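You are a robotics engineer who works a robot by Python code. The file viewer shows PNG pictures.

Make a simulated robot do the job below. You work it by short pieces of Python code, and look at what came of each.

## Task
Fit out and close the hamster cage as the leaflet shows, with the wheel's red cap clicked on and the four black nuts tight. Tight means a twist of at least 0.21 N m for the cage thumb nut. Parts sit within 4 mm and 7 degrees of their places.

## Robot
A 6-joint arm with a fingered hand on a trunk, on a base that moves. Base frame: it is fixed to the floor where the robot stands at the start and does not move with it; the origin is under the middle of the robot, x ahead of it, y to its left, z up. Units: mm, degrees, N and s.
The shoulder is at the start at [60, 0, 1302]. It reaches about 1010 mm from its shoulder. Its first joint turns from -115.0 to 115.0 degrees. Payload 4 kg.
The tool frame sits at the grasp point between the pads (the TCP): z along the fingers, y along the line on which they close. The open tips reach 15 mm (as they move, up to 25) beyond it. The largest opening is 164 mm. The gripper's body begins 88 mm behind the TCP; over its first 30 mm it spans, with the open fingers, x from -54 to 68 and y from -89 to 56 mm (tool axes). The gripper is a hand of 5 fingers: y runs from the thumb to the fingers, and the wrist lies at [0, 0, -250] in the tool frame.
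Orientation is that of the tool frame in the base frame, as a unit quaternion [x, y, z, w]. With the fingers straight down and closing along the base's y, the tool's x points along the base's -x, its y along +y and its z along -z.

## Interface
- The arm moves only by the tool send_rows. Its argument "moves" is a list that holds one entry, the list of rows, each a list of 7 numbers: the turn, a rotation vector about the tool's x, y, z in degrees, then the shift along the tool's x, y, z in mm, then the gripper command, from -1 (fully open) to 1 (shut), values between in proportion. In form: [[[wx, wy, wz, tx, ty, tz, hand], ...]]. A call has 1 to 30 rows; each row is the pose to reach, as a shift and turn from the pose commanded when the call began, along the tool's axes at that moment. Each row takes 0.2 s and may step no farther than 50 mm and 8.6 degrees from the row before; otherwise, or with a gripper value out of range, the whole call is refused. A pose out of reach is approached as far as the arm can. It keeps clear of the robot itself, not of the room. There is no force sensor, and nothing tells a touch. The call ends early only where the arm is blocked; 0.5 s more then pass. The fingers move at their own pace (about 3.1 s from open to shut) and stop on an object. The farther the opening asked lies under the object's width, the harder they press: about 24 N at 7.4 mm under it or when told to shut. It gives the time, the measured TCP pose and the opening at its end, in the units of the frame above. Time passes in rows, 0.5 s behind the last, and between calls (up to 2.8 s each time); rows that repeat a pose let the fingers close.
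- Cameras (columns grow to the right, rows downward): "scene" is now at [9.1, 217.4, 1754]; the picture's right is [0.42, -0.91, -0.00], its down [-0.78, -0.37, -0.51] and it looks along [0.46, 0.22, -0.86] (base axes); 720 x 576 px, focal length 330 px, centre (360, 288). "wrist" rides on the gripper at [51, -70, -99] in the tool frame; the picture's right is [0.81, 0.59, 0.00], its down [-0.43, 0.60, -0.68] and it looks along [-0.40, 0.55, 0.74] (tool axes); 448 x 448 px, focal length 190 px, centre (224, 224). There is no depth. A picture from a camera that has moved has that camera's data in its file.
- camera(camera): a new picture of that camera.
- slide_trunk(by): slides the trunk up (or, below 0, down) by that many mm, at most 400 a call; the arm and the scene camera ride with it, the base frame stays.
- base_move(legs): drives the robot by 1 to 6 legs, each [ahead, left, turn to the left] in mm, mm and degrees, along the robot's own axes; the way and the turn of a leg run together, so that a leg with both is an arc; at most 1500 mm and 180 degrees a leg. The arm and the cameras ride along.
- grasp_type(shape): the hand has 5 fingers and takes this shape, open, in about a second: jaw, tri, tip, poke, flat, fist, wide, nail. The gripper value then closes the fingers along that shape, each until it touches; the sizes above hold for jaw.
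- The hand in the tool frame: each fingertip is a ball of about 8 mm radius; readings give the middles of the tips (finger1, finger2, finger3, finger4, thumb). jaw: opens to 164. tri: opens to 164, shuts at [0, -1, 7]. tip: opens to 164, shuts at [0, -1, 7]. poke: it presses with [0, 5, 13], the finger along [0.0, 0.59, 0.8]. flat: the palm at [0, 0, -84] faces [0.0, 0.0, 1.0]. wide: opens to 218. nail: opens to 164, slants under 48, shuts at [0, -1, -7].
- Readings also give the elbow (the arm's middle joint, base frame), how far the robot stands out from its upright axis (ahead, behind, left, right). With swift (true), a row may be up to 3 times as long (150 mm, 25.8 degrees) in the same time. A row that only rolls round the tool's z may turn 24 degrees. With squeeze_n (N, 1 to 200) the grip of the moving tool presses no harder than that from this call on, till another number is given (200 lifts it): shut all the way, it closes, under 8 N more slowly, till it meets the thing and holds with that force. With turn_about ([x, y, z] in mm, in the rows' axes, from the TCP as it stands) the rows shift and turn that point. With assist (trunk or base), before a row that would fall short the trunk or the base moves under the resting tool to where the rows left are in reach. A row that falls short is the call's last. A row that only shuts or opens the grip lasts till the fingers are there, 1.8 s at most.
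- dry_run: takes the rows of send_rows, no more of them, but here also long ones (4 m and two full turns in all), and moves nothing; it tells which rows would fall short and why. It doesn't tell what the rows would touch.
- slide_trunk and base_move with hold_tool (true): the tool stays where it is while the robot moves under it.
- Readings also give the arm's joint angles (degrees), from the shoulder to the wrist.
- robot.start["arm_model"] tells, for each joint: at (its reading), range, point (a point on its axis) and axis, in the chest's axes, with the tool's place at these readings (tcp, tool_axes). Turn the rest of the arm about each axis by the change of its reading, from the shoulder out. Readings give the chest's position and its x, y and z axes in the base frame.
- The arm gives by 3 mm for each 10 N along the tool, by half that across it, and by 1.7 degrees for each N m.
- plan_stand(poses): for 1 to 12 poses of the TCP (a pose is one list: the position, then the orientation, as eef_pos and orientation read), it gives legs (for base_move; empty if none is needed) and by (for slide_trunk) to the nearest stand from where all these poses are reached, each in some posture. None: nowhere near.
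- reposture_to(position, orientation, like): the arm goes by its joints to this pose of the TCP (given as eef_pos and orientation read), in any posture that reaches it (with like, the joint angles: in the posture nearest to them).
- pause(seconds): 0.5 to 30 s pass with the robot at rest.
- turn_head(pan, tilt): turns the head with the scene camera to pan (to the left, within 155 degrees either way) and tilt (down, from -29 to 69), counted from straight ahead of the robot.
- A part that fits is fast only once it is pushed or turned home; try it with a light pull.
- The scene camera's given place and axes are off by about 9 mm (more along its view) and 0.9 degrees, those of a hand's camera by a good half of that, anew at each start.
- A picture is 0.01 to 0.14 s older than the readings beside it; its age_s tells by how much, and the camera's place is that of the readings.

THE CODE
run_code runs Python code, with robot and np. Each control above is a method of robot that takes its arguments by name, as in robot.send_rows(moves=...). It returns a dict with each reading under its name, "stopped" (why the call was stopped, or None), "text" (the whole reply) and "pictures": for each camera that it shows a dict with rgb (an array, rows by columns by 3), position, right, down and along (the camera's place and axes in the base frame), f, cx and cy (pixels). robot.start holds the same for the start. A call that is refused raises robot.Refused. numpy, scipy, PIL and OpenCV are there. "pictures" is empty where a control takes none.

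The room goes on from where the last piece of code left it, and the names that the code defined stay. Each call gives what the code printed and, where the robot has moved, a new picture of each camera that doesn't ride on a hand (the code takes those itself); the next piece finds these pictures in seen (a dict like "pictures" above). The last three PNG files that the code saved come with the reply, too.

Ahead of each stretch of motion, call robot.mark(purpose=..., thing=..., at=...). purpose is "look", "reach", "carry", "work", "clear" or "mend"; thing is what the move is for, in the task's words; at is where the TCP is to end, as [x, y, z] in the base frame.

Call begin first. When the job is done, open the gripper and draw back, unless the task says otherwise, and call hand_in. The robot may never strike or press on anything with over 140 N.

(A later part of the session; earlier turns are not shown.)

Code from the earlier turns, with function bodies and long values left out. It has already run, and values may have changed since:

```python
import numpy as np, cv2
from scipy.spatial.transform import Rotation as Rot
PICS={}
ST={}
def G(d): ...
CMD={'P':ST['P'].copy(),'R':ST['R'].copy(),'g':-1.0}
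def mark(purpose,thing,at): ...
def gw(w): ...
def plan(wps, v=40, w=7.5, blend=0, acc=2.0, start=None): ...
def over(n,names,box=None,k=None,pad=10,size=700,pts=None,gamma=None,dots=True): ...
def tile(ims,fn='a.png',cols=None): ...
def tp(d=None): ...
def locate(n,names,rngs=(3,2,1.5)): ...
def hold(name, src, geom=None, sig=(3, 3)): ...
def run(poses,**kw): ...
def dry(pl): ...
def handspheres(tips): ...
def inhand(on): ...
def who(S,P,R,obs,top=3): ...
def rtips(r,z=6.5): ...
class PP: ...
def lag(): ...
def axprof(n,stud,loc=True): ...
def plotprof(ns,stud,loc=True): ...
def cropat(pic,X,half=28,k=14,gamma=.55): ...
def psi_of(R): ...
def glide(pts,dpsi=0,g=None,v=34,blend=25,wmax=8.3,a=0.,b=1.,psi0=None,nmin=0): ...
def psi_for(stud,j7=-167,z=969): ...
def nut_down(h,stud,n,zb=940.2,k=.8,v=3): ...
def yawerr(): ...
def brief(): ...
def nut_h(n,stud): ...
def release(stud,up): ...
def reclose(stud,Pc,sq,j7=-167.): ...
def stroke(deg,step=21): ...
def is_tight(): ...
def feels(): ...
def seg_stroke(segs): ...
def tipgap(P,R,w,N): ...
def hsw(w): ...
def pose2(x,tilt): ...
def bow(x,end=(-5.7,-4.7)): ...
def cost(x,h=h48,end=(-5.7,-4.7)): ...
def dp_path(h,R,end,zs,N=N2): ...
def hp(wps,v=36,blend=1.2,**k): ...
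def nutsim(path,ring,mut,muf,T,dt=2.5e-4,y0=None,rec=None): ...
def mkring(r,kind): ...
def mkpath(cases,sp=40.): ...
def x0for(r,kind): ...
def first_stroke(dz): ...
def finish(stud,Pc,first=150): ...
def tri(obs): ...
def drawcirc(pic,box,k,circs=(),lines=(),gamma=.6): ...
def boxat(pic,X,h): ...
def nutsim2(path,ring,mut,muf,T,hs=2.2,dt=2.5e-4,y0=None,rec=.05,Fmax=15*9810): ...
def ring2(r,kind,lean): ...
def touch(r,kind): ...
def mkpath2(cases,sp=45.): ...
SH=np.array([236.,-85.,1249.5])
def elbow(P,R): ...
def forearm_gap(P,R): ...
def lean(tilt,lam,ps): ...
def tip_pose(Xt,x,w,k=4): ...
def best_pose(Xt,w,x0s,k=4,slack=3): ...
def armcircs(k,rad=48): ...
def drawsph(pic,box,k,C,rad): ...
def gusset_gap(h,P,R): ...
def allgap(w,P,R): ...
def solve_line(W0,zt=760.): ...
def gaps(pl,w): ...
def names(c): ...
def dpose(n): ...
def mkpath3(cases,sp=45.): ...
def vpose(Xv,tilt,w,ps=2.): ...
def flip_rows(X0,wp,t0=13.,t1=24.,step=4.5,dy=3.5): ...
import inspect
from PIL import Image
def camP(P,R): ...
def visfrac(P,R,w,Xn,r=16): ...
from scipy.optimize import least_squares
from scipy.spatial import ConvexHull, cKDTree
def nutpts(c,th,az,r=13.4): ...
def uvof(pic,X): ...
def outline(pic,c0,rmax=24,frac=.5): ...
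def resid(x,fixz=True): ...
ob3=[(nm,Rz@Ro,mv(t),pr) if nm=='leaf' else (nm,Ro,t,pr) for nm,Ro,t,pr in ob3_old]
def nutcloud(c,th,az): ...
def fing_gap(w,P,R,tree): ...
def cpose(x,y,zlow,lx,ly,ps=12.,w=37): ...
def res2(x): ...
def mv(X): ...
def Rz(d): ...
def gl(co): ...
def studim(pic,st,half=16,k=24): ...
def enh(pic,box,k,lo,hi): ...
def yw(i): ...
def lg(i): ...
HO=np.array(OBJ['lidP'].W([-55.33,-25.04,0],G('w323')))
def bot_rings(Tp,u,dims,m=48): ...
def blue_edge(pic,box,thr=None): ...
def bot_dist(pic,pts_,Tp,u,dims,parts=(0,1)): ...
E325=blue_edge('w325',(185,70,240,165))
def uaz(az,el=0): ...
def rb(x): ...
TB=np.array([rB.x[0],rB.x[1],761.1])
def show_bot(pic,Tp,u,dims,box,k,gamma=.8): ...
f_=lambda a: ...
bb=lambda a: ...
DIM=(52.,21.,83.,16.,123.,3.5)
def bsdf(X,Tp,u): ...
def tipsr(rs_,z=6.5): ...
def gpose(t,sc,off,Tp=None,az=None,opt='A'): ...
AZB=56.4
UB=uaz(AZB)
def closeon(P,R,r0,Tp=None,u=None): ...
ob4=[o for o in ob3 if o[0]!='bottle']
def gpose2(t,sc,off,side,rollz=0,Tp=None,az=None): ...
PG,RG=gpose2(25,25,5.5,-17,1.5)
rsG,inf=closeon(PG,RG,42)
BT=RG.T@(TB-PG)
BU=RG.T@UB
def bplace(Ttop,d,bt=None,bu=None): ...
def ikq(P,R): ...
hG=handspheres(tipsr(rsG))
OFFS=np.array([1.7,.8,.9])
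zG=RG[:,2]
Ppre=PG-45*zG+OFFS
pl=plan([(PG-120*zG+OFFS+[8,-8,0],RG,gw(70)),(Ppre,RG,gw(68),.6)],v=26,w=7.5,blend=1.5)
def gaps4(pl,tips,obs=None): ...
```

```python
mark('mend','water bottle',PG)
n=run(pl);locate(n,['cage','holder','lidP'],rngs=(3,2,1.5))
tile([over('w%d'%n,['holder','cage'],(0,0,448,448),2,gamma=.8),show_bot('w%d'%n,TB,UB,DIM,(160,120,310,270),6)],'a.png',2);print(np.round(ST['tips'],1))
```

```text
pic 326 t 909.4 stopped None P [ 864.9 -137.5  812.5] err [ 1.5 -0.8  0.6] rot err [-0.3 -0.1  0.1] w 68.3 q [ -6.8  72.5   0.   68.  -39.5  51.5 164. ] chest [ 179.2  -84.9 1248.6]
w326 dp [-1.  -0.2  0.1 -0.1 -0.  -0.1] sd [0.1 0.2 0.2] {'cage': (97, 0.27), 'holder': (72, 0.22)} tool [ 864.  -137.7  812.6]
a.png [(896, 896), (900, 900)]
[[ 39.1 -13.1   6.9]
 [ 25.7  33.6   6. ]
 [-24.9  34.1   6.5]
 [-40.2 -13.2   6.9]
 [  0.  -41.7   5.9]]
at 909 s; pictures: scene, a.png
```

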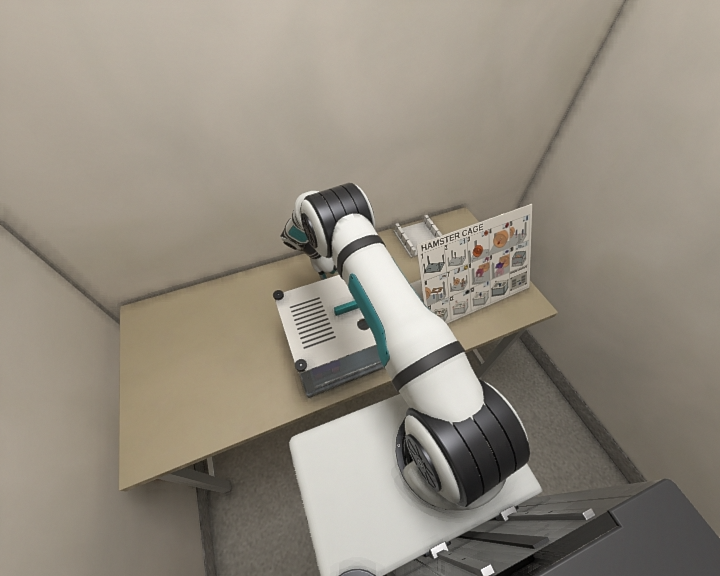

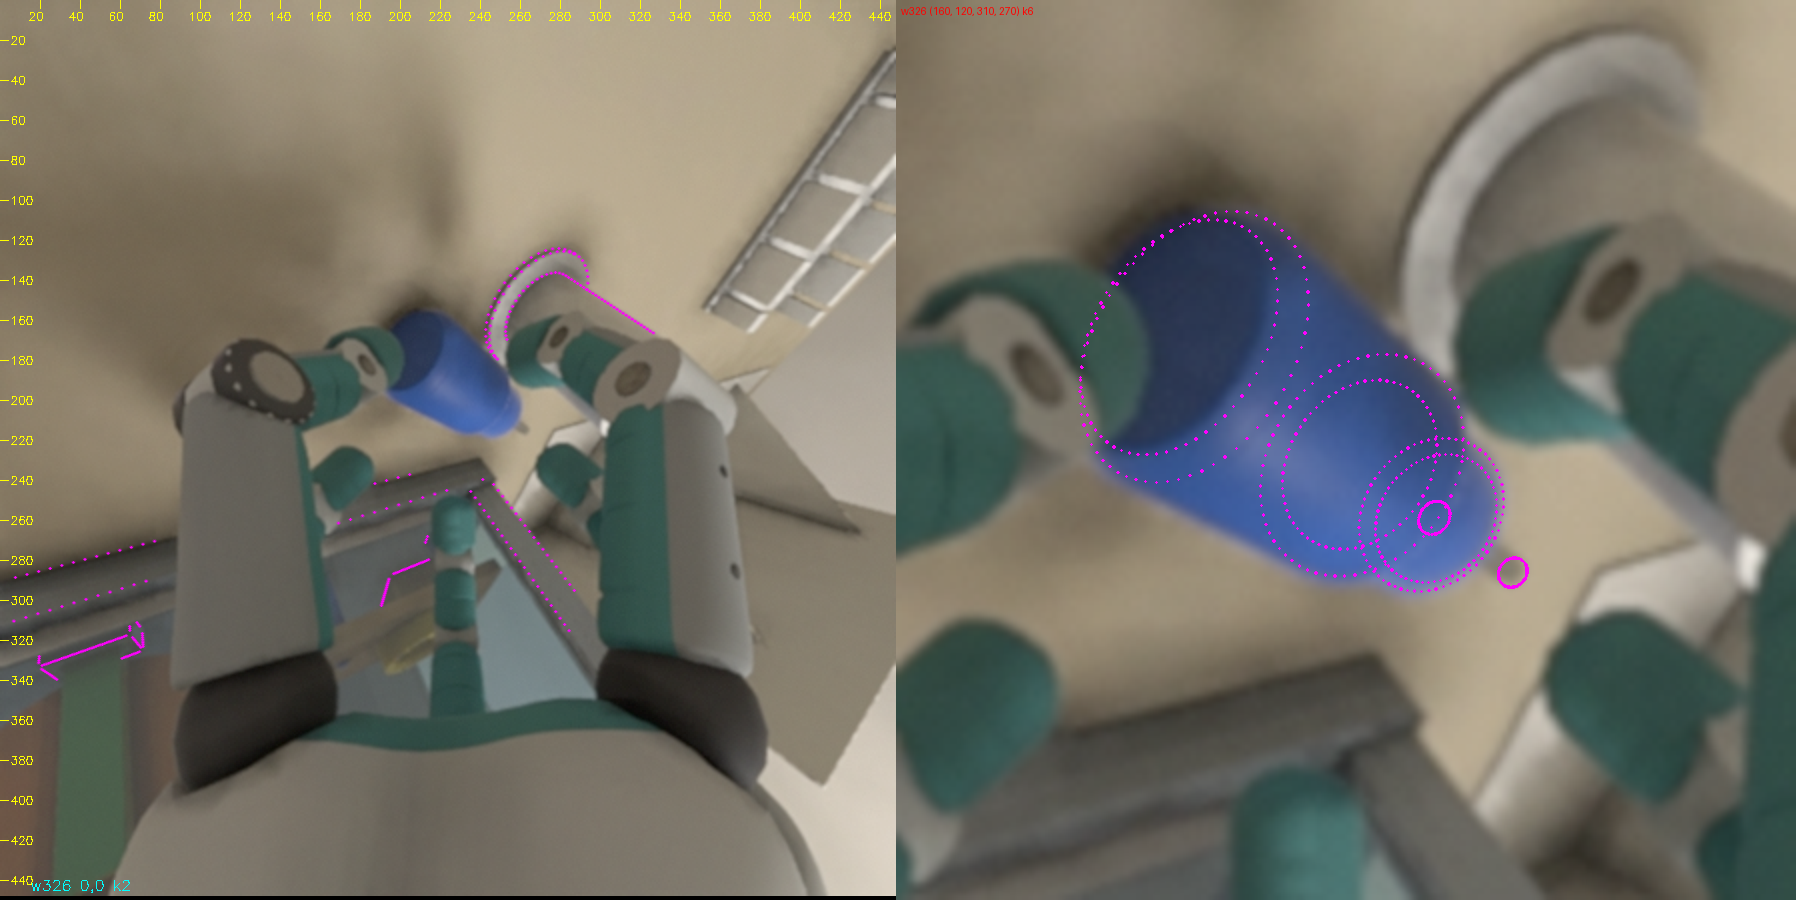

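```python
E326=blue_edge('w326',(185,145,270,225),thr=8);E326=E326[(E326[:,0]>206)|(E326[:,1]>200)|(E326[:,1]<160)]
def rb2(x):
    Tp=np.array([x[0],x[1],761.1]);u=uaz(x[2]);D=(x[3],x[4],x[5],x[6],123,3.5)
    return np.r_[bot_dist('w325',E325,Tp,u,D)*.7,bot_dist('w326',E326,Tp,u,D),.5*(uvof('w326',Tp-(x[7])*u)[0]-[262.3,215]),(uvof('w325',Tp-x[7]*u)[0]-[209.7,171.3])]
rB=least_squares(rb2,[876,-143,56,52,21,83,16,123],loss='soft_l1',f_scale=.4);print(np.round(rB.x,1),np.round(np.abs(rB.fun).mean(),2))
TB=np.array([rB.x[0],rB.x[1],761.1]);AZB=rB.x[2];UB=uaz(AZB)
tile([show_bot('w326',TB,UB,DIM,(180,140,280,240),8),show_bot('w325',TB,UB,DIM,(180,70,250,185),7)],'a.png',2)
PG,RG=gpose2(25,25,5.5,-17,1.5);zG=RG[:,2]
Ploc=np.array([864.,-137.7,812.6]);corr=CMD['P']-Ploc;print('corr',corr.round(1),'PG',PG.round(1))
print(who(handspheres(rtips(42)),PG,RG,ob4,2))
```

```text
[ 875.  -142.6   59.    56.5   22.2   80.6   18.3  120.8] 2.84
a.png [(800, 800), (490, 805)]
corr [-0.6  1.  -0.7] PG [ 860.7 -160.   772. ]
[(('holder', 1), 4.4), (('holder', 11), 17.3)]
at 909 s; pictures: a.png
```

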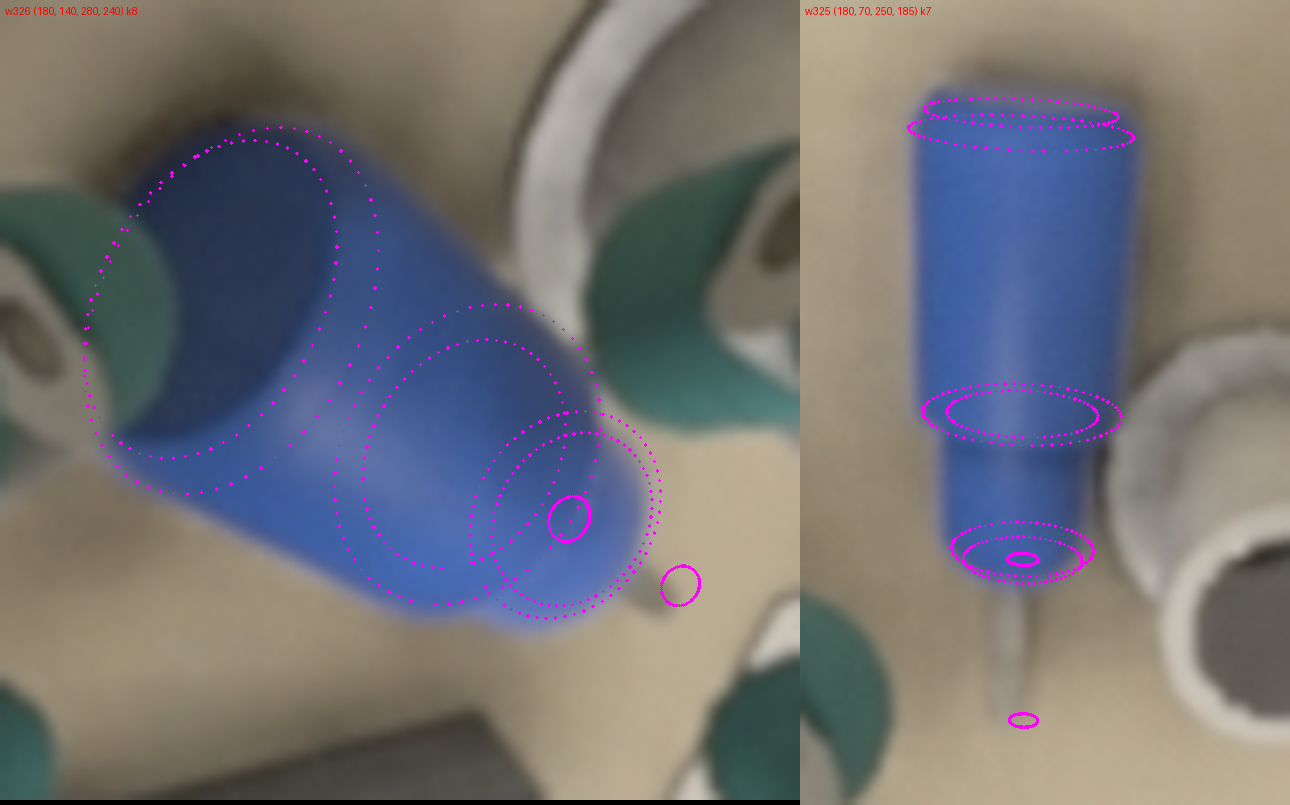

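```python
cv_=lambda L:np.array(L)/8+[180,140]-.5
face=cv_([(130,205),(175,150),(235,122),(290,135),(322,190),(328,250),(305,325),(260,385),(200,428),(140,440)])
sil=cv_([(330,138),(400,195),(480,265),(560,335),(130,482),(220,527),(300,567),(390,610),(440,620),(540,635),(620,590),(650,500)])
def rb2(x):
    Tp=np.array([x[0],x[1],761.1]);u=uaz(x[2]);D=(x[3],21,x[4],16,123,3.5)
    F=bot_rings(Tp,u,(1,x[6]+3,2,1,3,1))[0][:48];H=ConvexHull(uvof('w326',F));df=(face@H.equations[:,:2].T+H.equations[:,2]).max(1)
    return np.r_[bot_dist('w325',E325,Tp,u,D)*.25,bot_dist('w326',sil,Tp,u,D),df,.7*(uvof('w326',Tp-(x[5])*u)[0]-[261.3,213.8]),(uvof('w325',Tp-x[5]*u)[0]-[209.7,171.3])]
rB=least_squares(rb2,[876,-143,56,52,83,123,18],loss='soft_l1',f_scale=.4);print(np.round(rB.x,1),np.round(np.abs(rB.fun).mean(),2))
TB=np.array([rB.x[0],rB.x[1],761.1]);AZB=rB.x[2];UB=uaz(AZB);DIM=(rB.x[3],21,rB.x[4],16,rB.x[5],3.5)
tile([show_bot('w326',TB,UB,DIM,(180,140,280,240),8),show_bot('w325',TB,UB,DIM,(180,70,250,185),7)],'a.png',2)
PG,RG=gpose2(25,25.5,5.5,-17,1.5);zG=RG[:,2];print('PG',PG.round(1))
print(who(handspheres(rtips(42)),PG,RG,ob4,2))
```

```text
[ 876.4 -141.6   56.7   55.4   85.1  122.4   17.4] 0.18
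a.png [(800, 800), (490, 805)]
PG [ 861.2 -158.8  772. ]
[(('holder', 1), 6.1), (('holder', 11), 18.4)]
at 909 s; pictures: a.png
```

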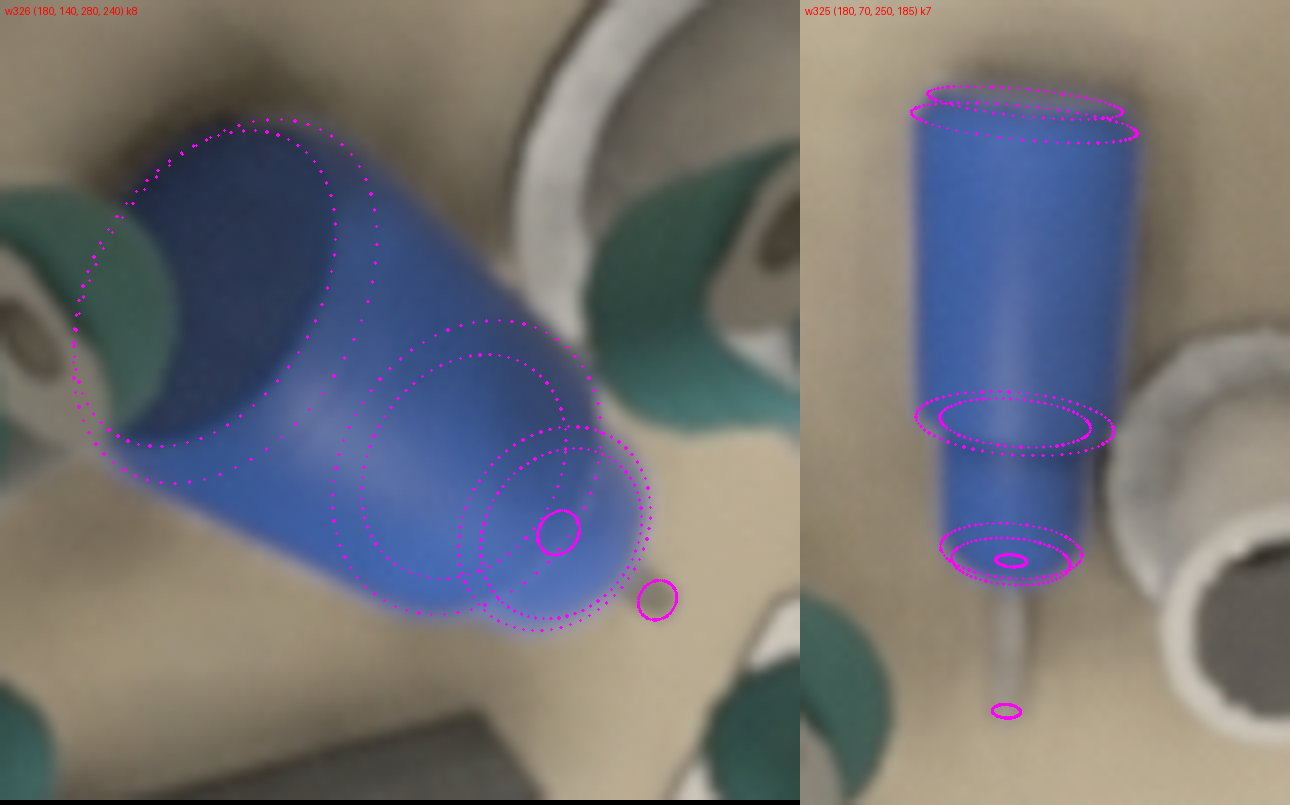

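```python
def bsdf(X,Tp,u):
    d=X-Tp;s=-(d@u);r=np.linalg.norm(d+s[:,None]*u,axis=1)
    def cyl(s0,s1,rr,ch=0):
        a=np.abs(s-(s0+s1)/2)-((s1-s0)/2-ch);b=r-(rr-ch);return np.hypot(np.maximum(a,0),np.maximum(b,0))+np.minimum(np.maximum(a,b),0)-ch
    top=np.where(s<26,cyl(0,54.5,21,3.5),cyl(0,54.5,21,.5))
    return np.minimum(np.minimum(top,cyl(40,85,16,2.5)),cyl(60,122.5,3.5))
PG,RG=gpose2(25,27,5.3,-17,1.5);zG=RG[:,2];rsG,inf=closeon(PG,RG,42);print(PG.round(1),inf.round(1),who(handspheres(rtips(42)),PG,RG,ob4,2))
pl=plan([(PG-22*zG+corr,RG,None),(PG+corr,RG,None,.55)],v=9,blend=1);gaps4(pl,rtips(42));print(dry(pl))
mark('mend','water bottle',PG)
n=run(pl);locate(n,['cage','holder','lidP'],rngs=(3,2,1.5));print(np.round(ST['tips'],1))
tile([over('w%d'%n,['holder'],(0,0,448,448),2,gamma=.8),show_bot('w%d'%n,TB,UB,DIM,(160,140,310,290),6)],'a.png',2)
```

```text
[ 860.4 -160.1  771.8] [[ 30.   18.2  19.3  10.   11.3]
 [ 38.5  37.1  55.8  24.3   2.9]
 [ 37.5  46.7  54.   10.4   3.5]
 [ 30.5  20.4  17.8  -7.5  10.6]
 [ 38.5  25.   -7.9 -10.2   3.1]] [(('holder', 1), 5.7), (('holder', 11), 17.8)]
min (('holder', 1), 6.8) row 9 of 10 [26, 23, 20, 17, 14, 12, 10, 8, 7, 7] fore 239
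dry: ['every row is in reach']
True
pic 327 t 911.8 stopped None P [ 859.5 -158.4  772.2] err [-0.3  0.7  1.1] rot err [ 0.1 -0.1 -0. ] w 68.1 q [ -4.8  77.    0.   66.1 -41.4  48.1 164.4] chest [ 178.9  -84.9 1248.6]
w327 dp [-0.8 -0.6 -0.5  0.   0.  -0. ] sd [0.1 0.2 0.1] {'cage': (71, 0.28), 'holder': (64, 0.3)} tool [ 858.7 -159.   771.7]
[[ 39.1 -13.1   6.9]
 [ 25.7  33.6   6. ]
 [-24.9  34.1   6.5]
 [-40.2 -13.2   6.9]
 [ -0.1 -40.4   6.1]]
a.png [(896, 896), (900, 900)]
at 912 s; pictures: scene, a.png
```

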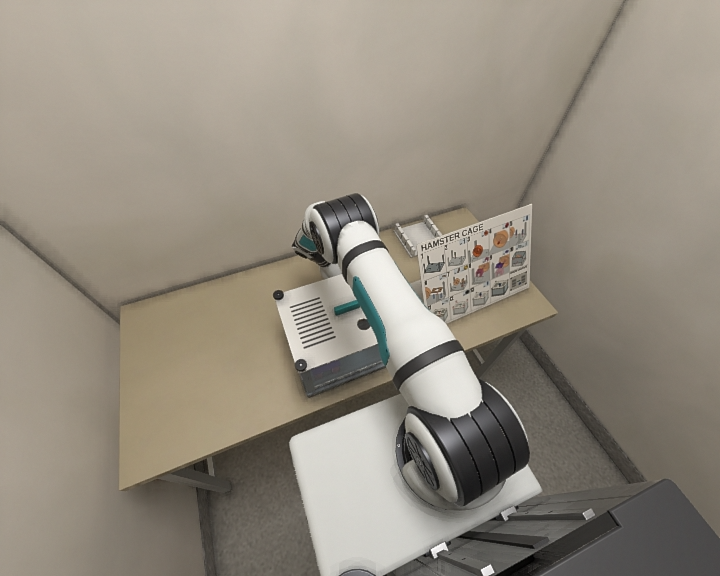

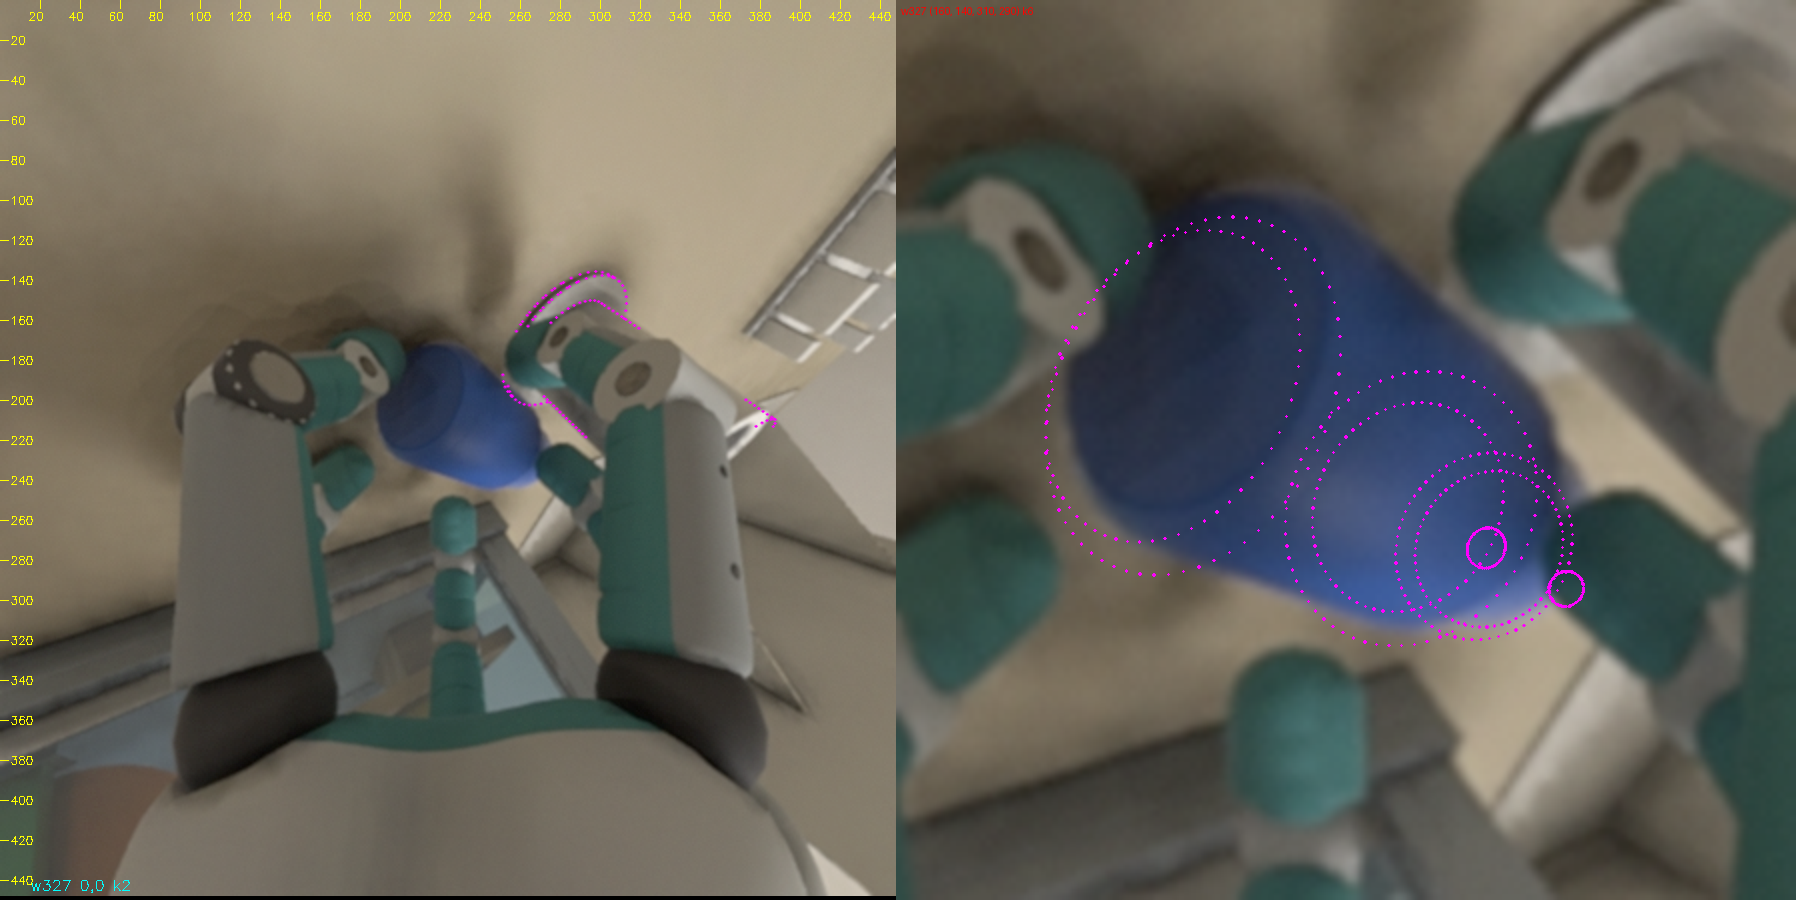

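```python
Image.fromarray(drawcirc('w327',(180,160,285,255),10,gamma=.55)).save('a.png')
```

```text
at 912 s; pictures: a.png
```

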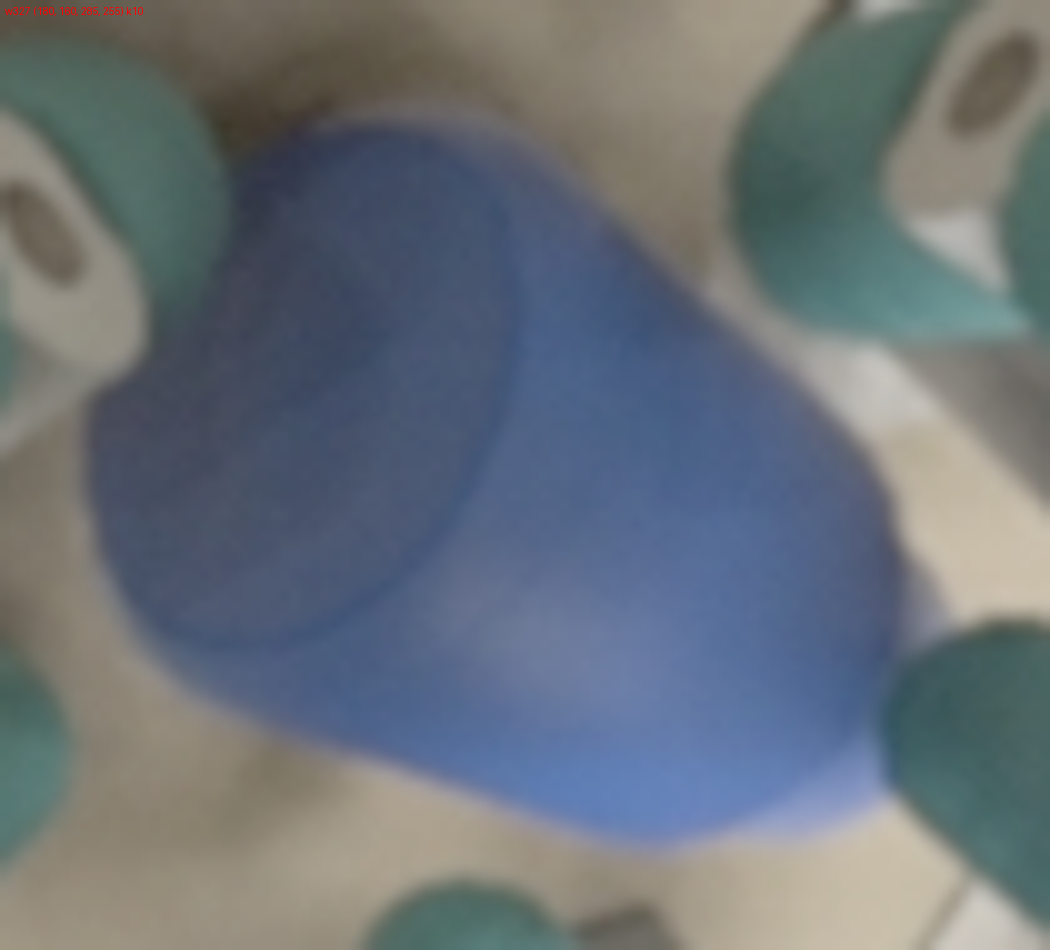

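```python
def fitbot(pic,face,sil,T0,u0,flat=True,tip=None,extra=None):
    e1=np.cross(u0,[.123,.321,.94]);e1/=np.linalg.norm(e1);e2=np.cross(u0,e1)
    def un(x):
        u=u0+np.radians(x[3])*e1+np.radians(x[4])*e2;return T0+x[:3],u/np.linalg.norm(u)
    def r_(x):
        Tp,u=un(x);o=[bot_dist(pic,sil,Tp,u,DIM)]
        if face is not None:
            F=bot_rings(Tp,u,(1,17.4+3,2,1,3,1))[0][:48];H=ConvexHull(uvof(pic,F));o.append((face@H.equations[:,:2].T+H.equations[:,2]).max(1))
        if flat: o.append([(Tp[2]-761.1)*1.5,u[2]*60])
        if tip is not None:
            for pc,uv_,w_ in tip: o.append(w_*(uvof(pc,Tp-DIM[4]*u)[0]-uv_))
        if extra is not None: o.append(extra(Tp,u))
        return np.concatenate([np.ravel(q) for q in o])
    r=least_squares(r_,np.zeros(5),loss='soft_l1',f_scale=.4);J=r.jac;sd=np.sqrt(np.diag(np.linalg.pinv(J.T@J)))*.35
    print('fit',r.x.round(1),'sd',sd.round(1),'res %.2f'%np.abs(r.fun).mean());return un(r.x)
cv_=lambda L,k=10,b=(180,160):np.array(L)/k+b-.5
face=cv_([(330,135),(400,128),(470,165),(512,240),(520,340),(490,460),(420,565),(330,630),(240,650),(165,628),(105,545),(88,450)])
sil=cv_([(420,100),(520,128),(600,200),(700,290),(800,380),(870,455),(900,540),(945,610),(150,670),(260,725),(400,775),(540,825),(660,852),(800,842),(870,812)])
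TB2,UB2=fitbot('w327',face,sil,TB,UB);print(TB2.round(1),np.degrees(np.arctan2(UB2[1],UB2[0])).round(1))
tile([show_bot('w327',TB2,UB2,DIM,(180,160,285,255),9,.55)],'a.png')
Ploc=np.array([858.7,-159.,771.7])
PG2,RG2=gpose2(25,27,5.3,-17,1.5,TB2,np.degrees(np.arctan2(UB2[1],UB2[0])));print('ideal shift',(PG2-Ploc).round(1))
for f in (0,.6,1):
    P=Ploc+f*(PG2-Ploc);print(f,closeon(P,RG,42,TB2,UB2)[1].round(1).T,who(handspheres(rtips(42)),P,RG,ob4,1))
```

```text
fit [ 6.1 -0.8  2.2  1.  -0.5] sd [0.3 0.3 0.3 0.2 0.2] res 0.45
[ 882.6 -142.4  763.3] 55.7
a.png [(945, 855)]
ideal shift [ 7.5 -1.6  2.3]
0 [[ 38.   41.5  29.   22.5  41.8]
 [ 18.3  12.8  46.9  20.9  25.3]
 [ 19.3  60.3  51.   23.4  -7.9]
 [  9.1  23.5   6.9  -6.4 -13.7]
 [  3.7   0.5  10.   18.2   0.2]] [(('holder', 1), 7.6)]
0.6 [[ 33.2  39.8  34.2  27.5  39.8]
 [ 18.9  26.2  47.2  20.1  25.3]
 [ 18.9  57.2  53.   20.3  -7.9]
 [  9.7  24.    9.   -7.1 -11.6]
 [  8.2   1.8   5.9  13.7   1.9]] [(('holder', 1), 3.9)]
1 [[ 30.   37.5  37.8  30.5  38.5]
 [ 19.4  45.   44.6  19.7  25.3]
 [ 18.6  54.4  54.4  18.3  -7.9]
 [ 10.   23.8  10.5  -7.5 -10.2]
 [ 11.2   3.5   3.3  10.7   3.1]] [(('holder', 1), 1.6)]
at 912 s; pictures: a.png
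```

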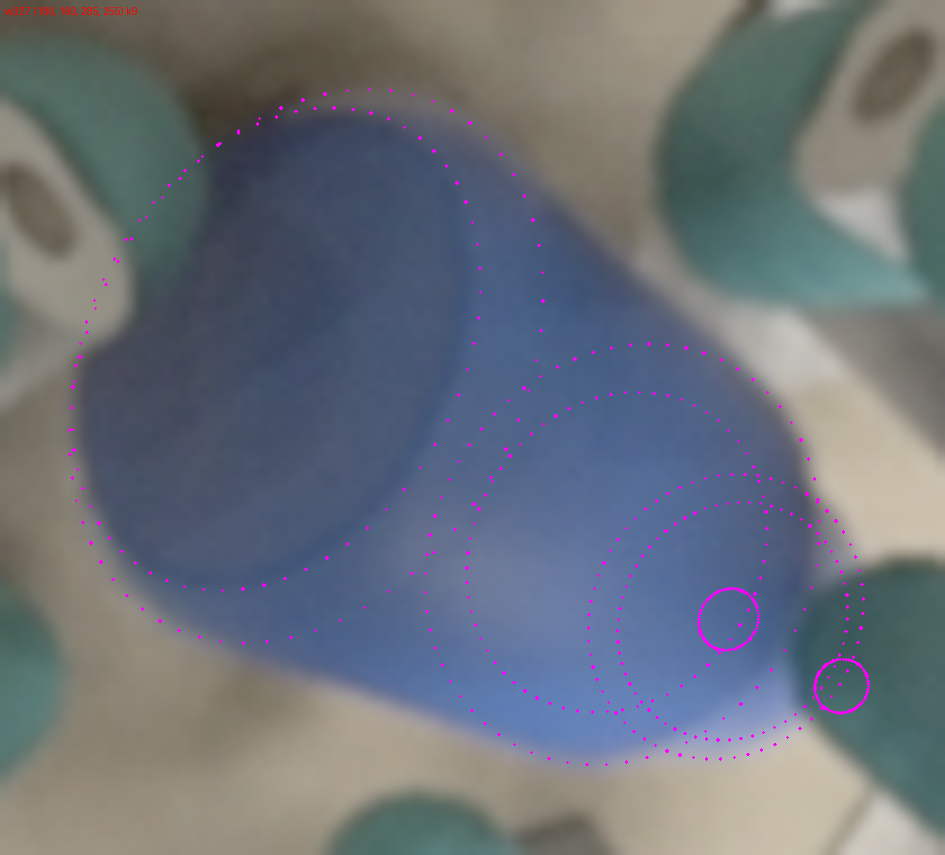

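```python
P1=CMD['P']+[3.6,-1.6,0.2];R1=CMD['R'].copy()
n=run([((CMD['P']+P1)/2,R1,CMD['g']),(P1,R1,gw(63)),(P1,R1,gw(52)),(P1,R1,gw(24))],squeeze_n=18)
locate(n,['cage','holder','lidP'],rngs=(3,2,1.5));print(np.round(ST['tips'],1),np.hypot(*ST['tips'][:,:2].T).round(1),lag().round(0))
tile([over('w%d'%n,['holder'],(0,0,448,448),2,gamma=.8),drawcirc('w%d'%n,(180,160,285,255),10,gamma=.55)],'a.png',2)
```

```text
pic 328 t 913.7 stopped None P [ 863.4 -161.7  773.6] err [-0.  -1.   2.3] rot err [-0.1 -0.1  0.2] w 58.8 q [ -4.7  77.5   0.   65.  -41.3  48.7 163.8] chest [ 179.   -85.  1248.6]
w328 dp [-1.4  0.5 -1.4 -0.  -0.1 -0. ] sd [0.1 0.2 0.1] {'cage': (72, 0.2), 'holder': (81, 0.32)} tool [ 862.  -161.2  772.1]
[[ 27.8  -9.5   4.4]
 [ 20.3  27.8   4.7]
 [-20.9  26.7   4. ]
 [-27.5  -7.2   2.8]
 [ -0.1 -36.7   6.1]] [29.4 34.4 33.9 28.4 36.7] [-1. -0.  2. -3. -0.]
a.png [(896, 896), (1050, 950)]
at 914 s; pictures: scene, a.png
```

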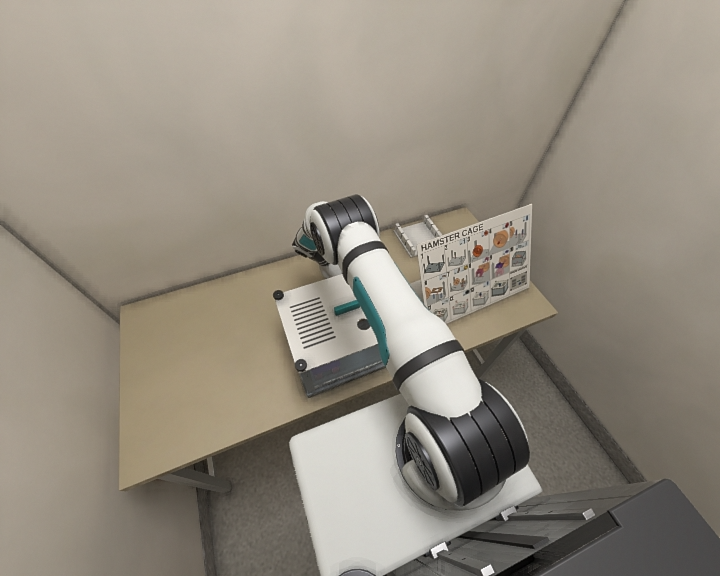

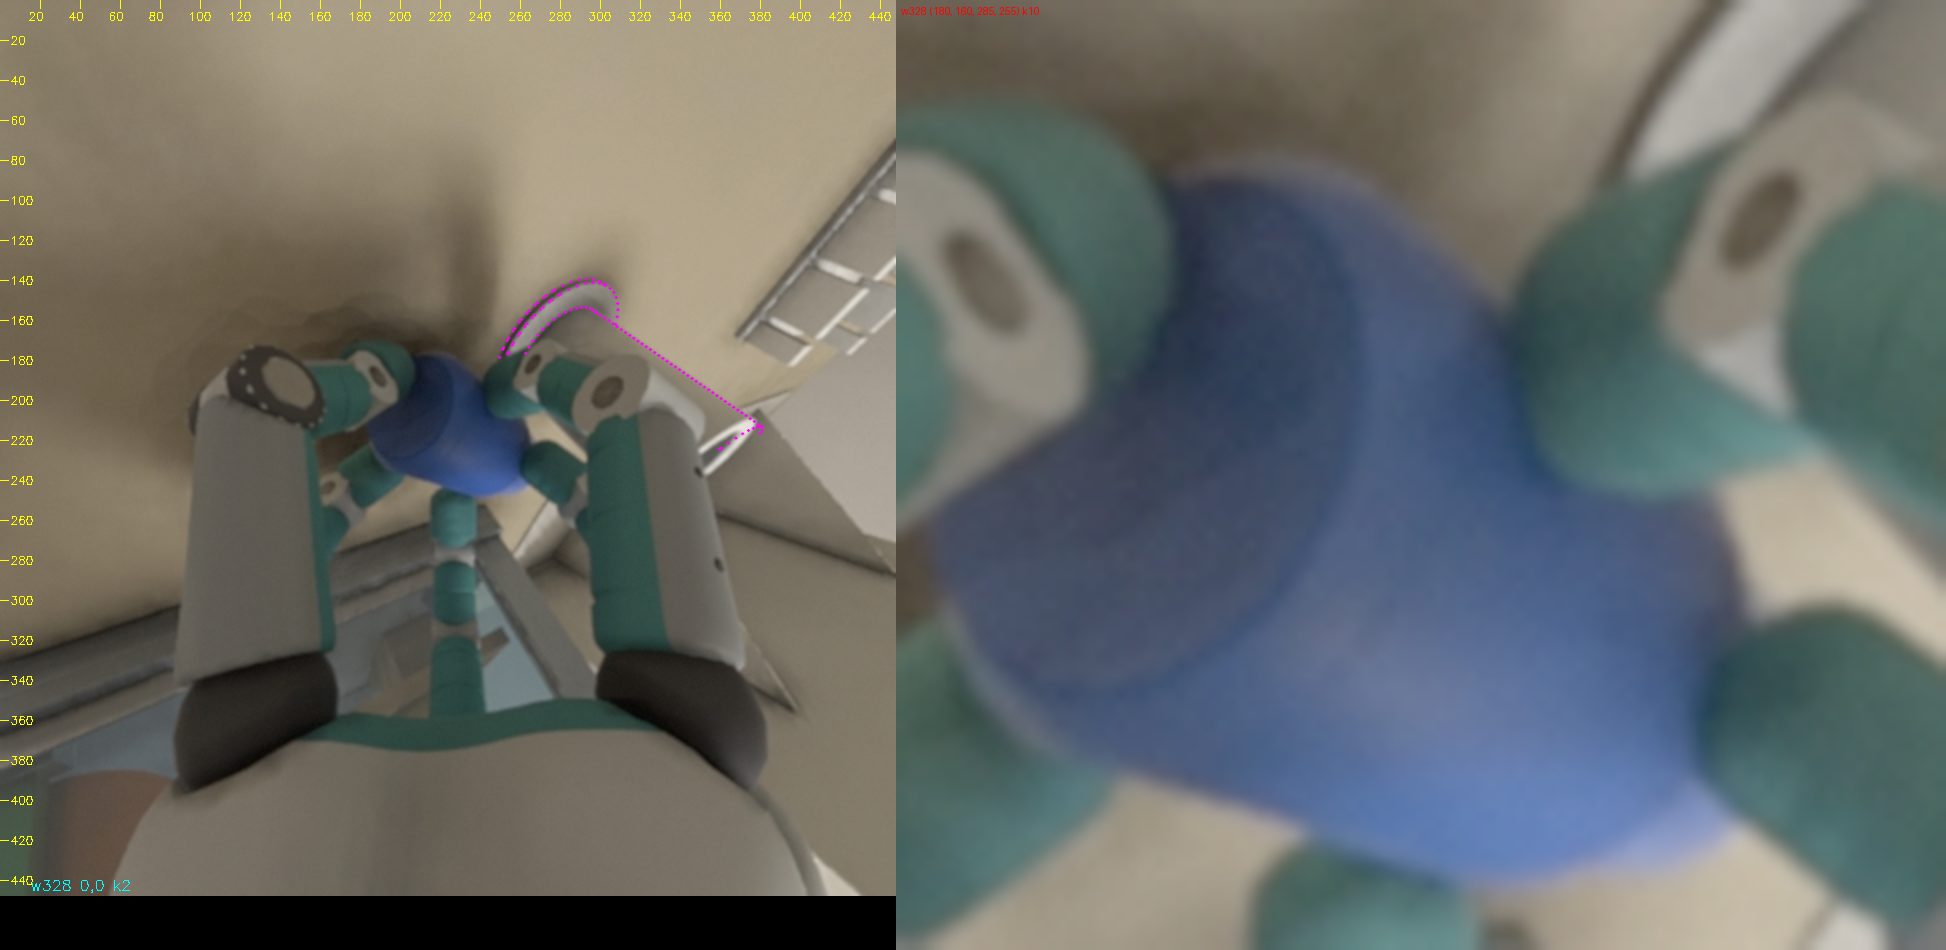

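```python
P0=CMD['P'].copy();R0=CMD['R'].copy()
n=run([(P0+np.array([-.05,.25,1])*z_,R0,CMD['g']) for z_ in (2,5,10,16,22,27,30)])
locate(n,['cage','holder','lidP'],rngs=(3,2,1.5));print(np.round(ST['tips'],1),np.hypot(*ST['tips'][:,:2].T).round(1),lag().round(0))
tile([drawcirc('w328',(180,160,285,255),9,gamma=.55),drawcirc('w%d'%n,(180,160,285,255),9,gamma=.55)],'a.png',2)
```

```text
pic 329 t 915.5 stopped None P [ 861.5 -153.5  801.5] err [-0.4 -0.3  0.2] rot err [-0.  -0.   0.2] w 58.9 q [ -5.4  73.1   0.   68.8 -40.7  49.5 163.8] chest [ 179.2  -85.  1248.6]
w329 dp [-0.9  0.1 -0.9 -0.  -0.  -0.1] sd [0.1 0.2 0.2] {'cage': (76, 0.18), 'holder': (84, 0.28)} tool [ 860.6 -153.4  800.5]
[[ 27.2  -8.4   2.9]
 [ 20.5  27.3   4.7]
 [-21.6  25.8   5.5]
 [-26.   -8.2   3.4]
 [  0.4 -36.3   5.6]] [28.5 34.1 33.6 27.3 36.3] [ 1. -1.  4. -0.  1.]
a.png [(945, 855), (945, 855)]
at 915 s; pictures: scene, a.png
```

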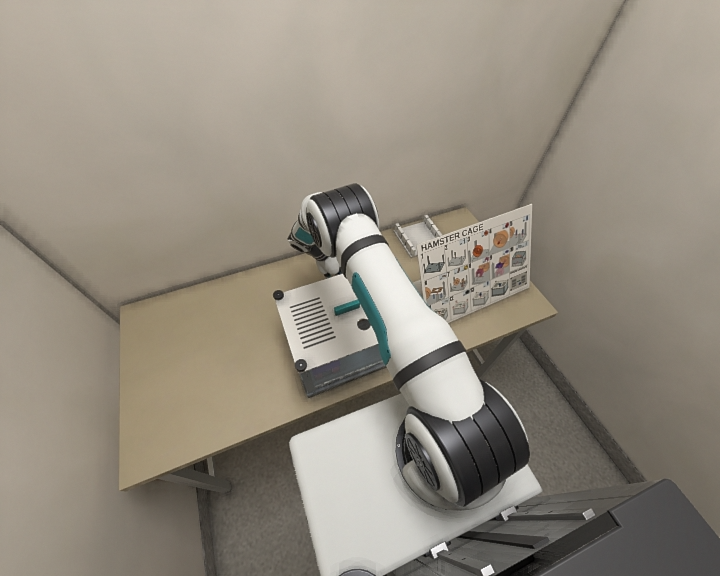

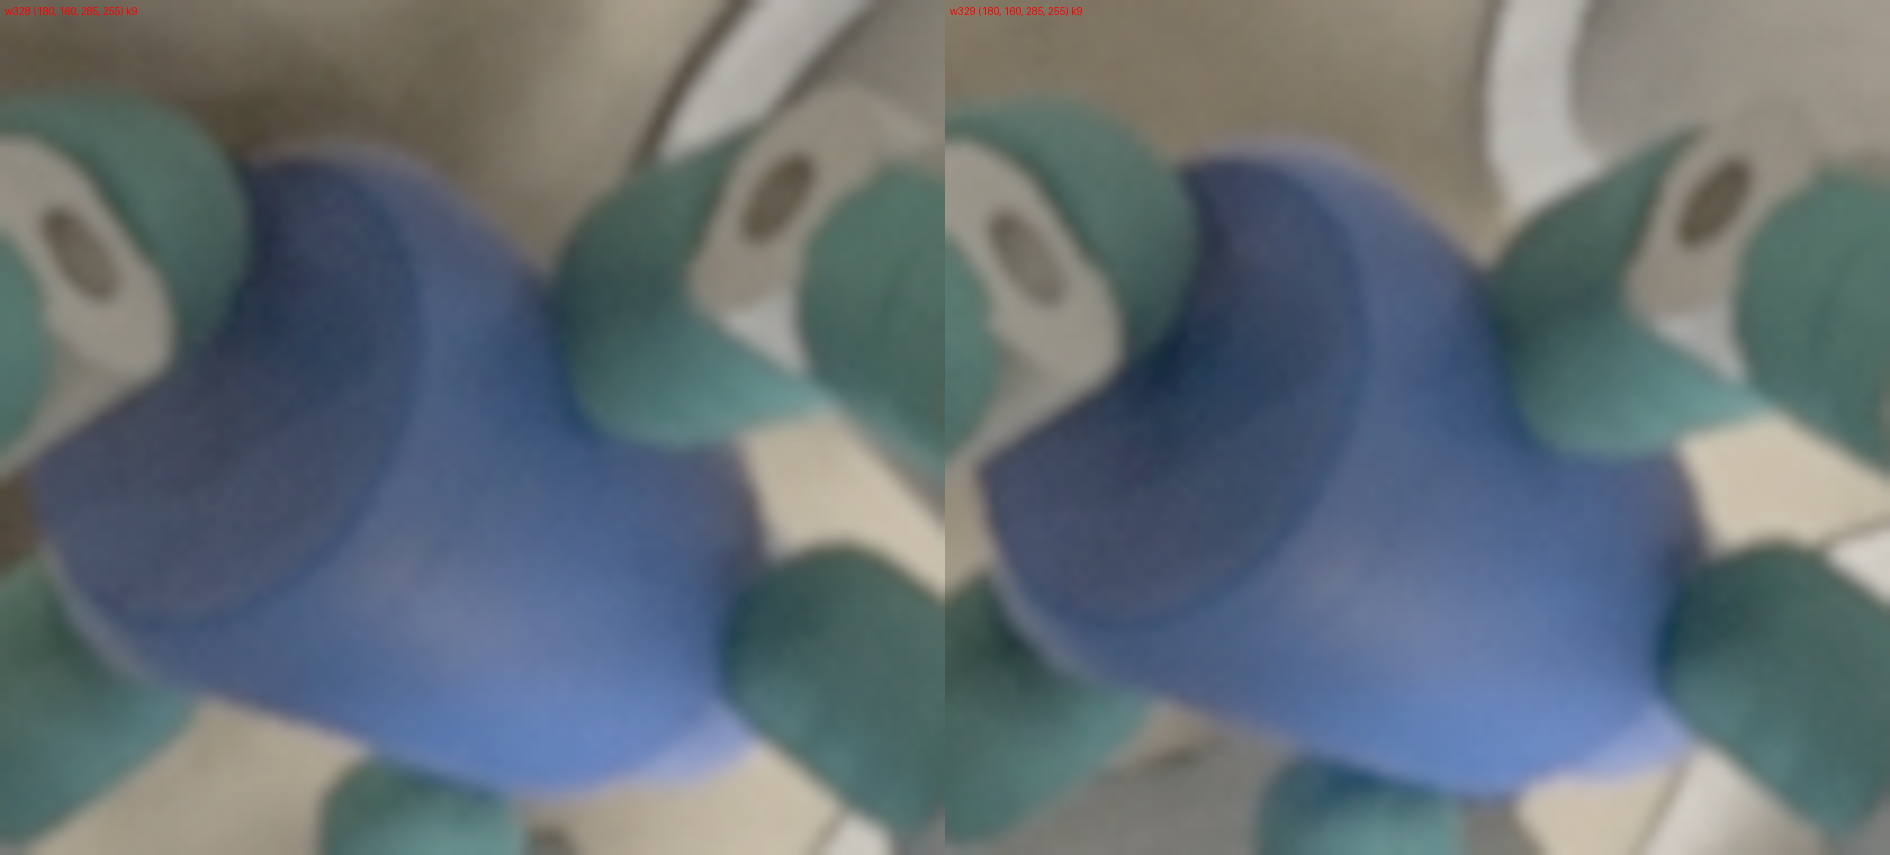

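```python
def toolpose(n):
    p_=PICS['w%d'%n];return p_
import builtins
print([k_ for k_ in ('Peef','Pcam','P','P0','Rt','R','R0') if k_ in PICS['w329']], PICS['w329']['P'],PICS['w329']['Peef'],PICS['w329']['Pcam'],PICS['w329']['P0'])
g_=G('w329');print(type(g_), g_.keys() if isinstance(g_,dict) else len(g_))
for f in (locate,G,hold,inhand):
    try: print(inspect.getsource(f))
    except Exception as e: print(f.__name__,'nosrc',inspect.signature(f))
```

```text
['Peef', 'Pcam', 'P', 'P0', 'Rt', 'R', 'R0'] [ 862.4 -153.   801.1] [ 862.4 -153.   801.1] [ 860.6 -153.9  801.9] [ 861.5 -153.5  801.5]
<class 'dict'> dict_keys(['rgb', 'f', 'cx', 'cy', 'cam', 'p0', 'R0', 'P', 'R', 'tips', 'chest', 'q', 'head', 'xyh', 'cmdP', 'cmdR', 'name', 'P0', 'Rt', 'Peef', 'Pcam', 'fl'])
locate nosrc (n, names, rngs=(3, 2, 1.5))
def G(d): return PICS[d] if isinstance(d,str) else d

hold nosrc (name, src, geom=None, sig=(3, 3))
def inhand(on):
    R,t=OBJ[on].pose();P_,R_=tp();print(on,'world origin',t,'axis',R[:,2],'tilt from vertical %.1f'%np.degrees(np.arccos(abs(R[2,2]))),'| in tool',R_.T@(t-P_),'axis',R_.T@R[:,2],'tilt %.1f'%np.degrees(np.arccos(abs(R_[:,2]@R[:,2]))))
at 915 s; pictures: none, as the robot has not moved
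```

```python
cv9=lambda L:(np.array(L)-[945,0])/9+[180,160]-.5
face=cv9([(1210,165),(1260,162),(1320,200),(1355,265),(1366,345),(1345,440),(1295,525),(1220,590),(1130,625),(1070,615),(1020,575),(990,510)])
sil=cv9([(1230,140),(1285,130),(1350,150),(1420,205),(1480,268),(1680,460),(1700,520),(1005,600),(1050,660),(1160,703),(1240,730),(1400,780),(1480,796),(1620,778),(1680,755)])
Pw,Rw=tp('w329');print(Pw)
T0=Pw+Rw@(RG.T@(TB-PG));U0=Rw@(RG.T@UB)
tipsW=(Rw@ST['tips'].T).T+Pw
def ex(Tp,u): return (bsdf(tipsW,Tp,u)-6.8)*.5
TH_,UH=fitbot('w329',face,sil,T0,U0,flat=False,extra=ex)
BT=Rw.T@(TH_-Pw);BU=Rw.T@UH;print('in tool',BT.round(1),BU.round(3),'angle to tool axis',np.degrees(np.arccos(-BU[2])).round(1),'tip gaps',(bsdf(tipsW,TH_,UH)).round(1),'tip s',(-(tipsW-TH_)@UH).round(1))
tile([show_bot('w329',TH_,UH,DIM,(180,160,285,255),9,.55)],'a.png')
```

```text
[ 860.6 -153.4  800.5]
fit [ 3.8  0.7  1.4  2.7 -1.4] sd [0.4 0.3 0.4 0.3 0.3] res 0.49
in tool [  2.4 -29.   -1.7] [ 0.  -0.9 -0.4] angle to tool axis 64.2 tip gaps [4.8 6.  7.4 7.2 3.4] tip s [19.8 52.9 53.1 21.7 -3.4]
a.png [(945, 855)]
at 915 s; pictures: a.png
```

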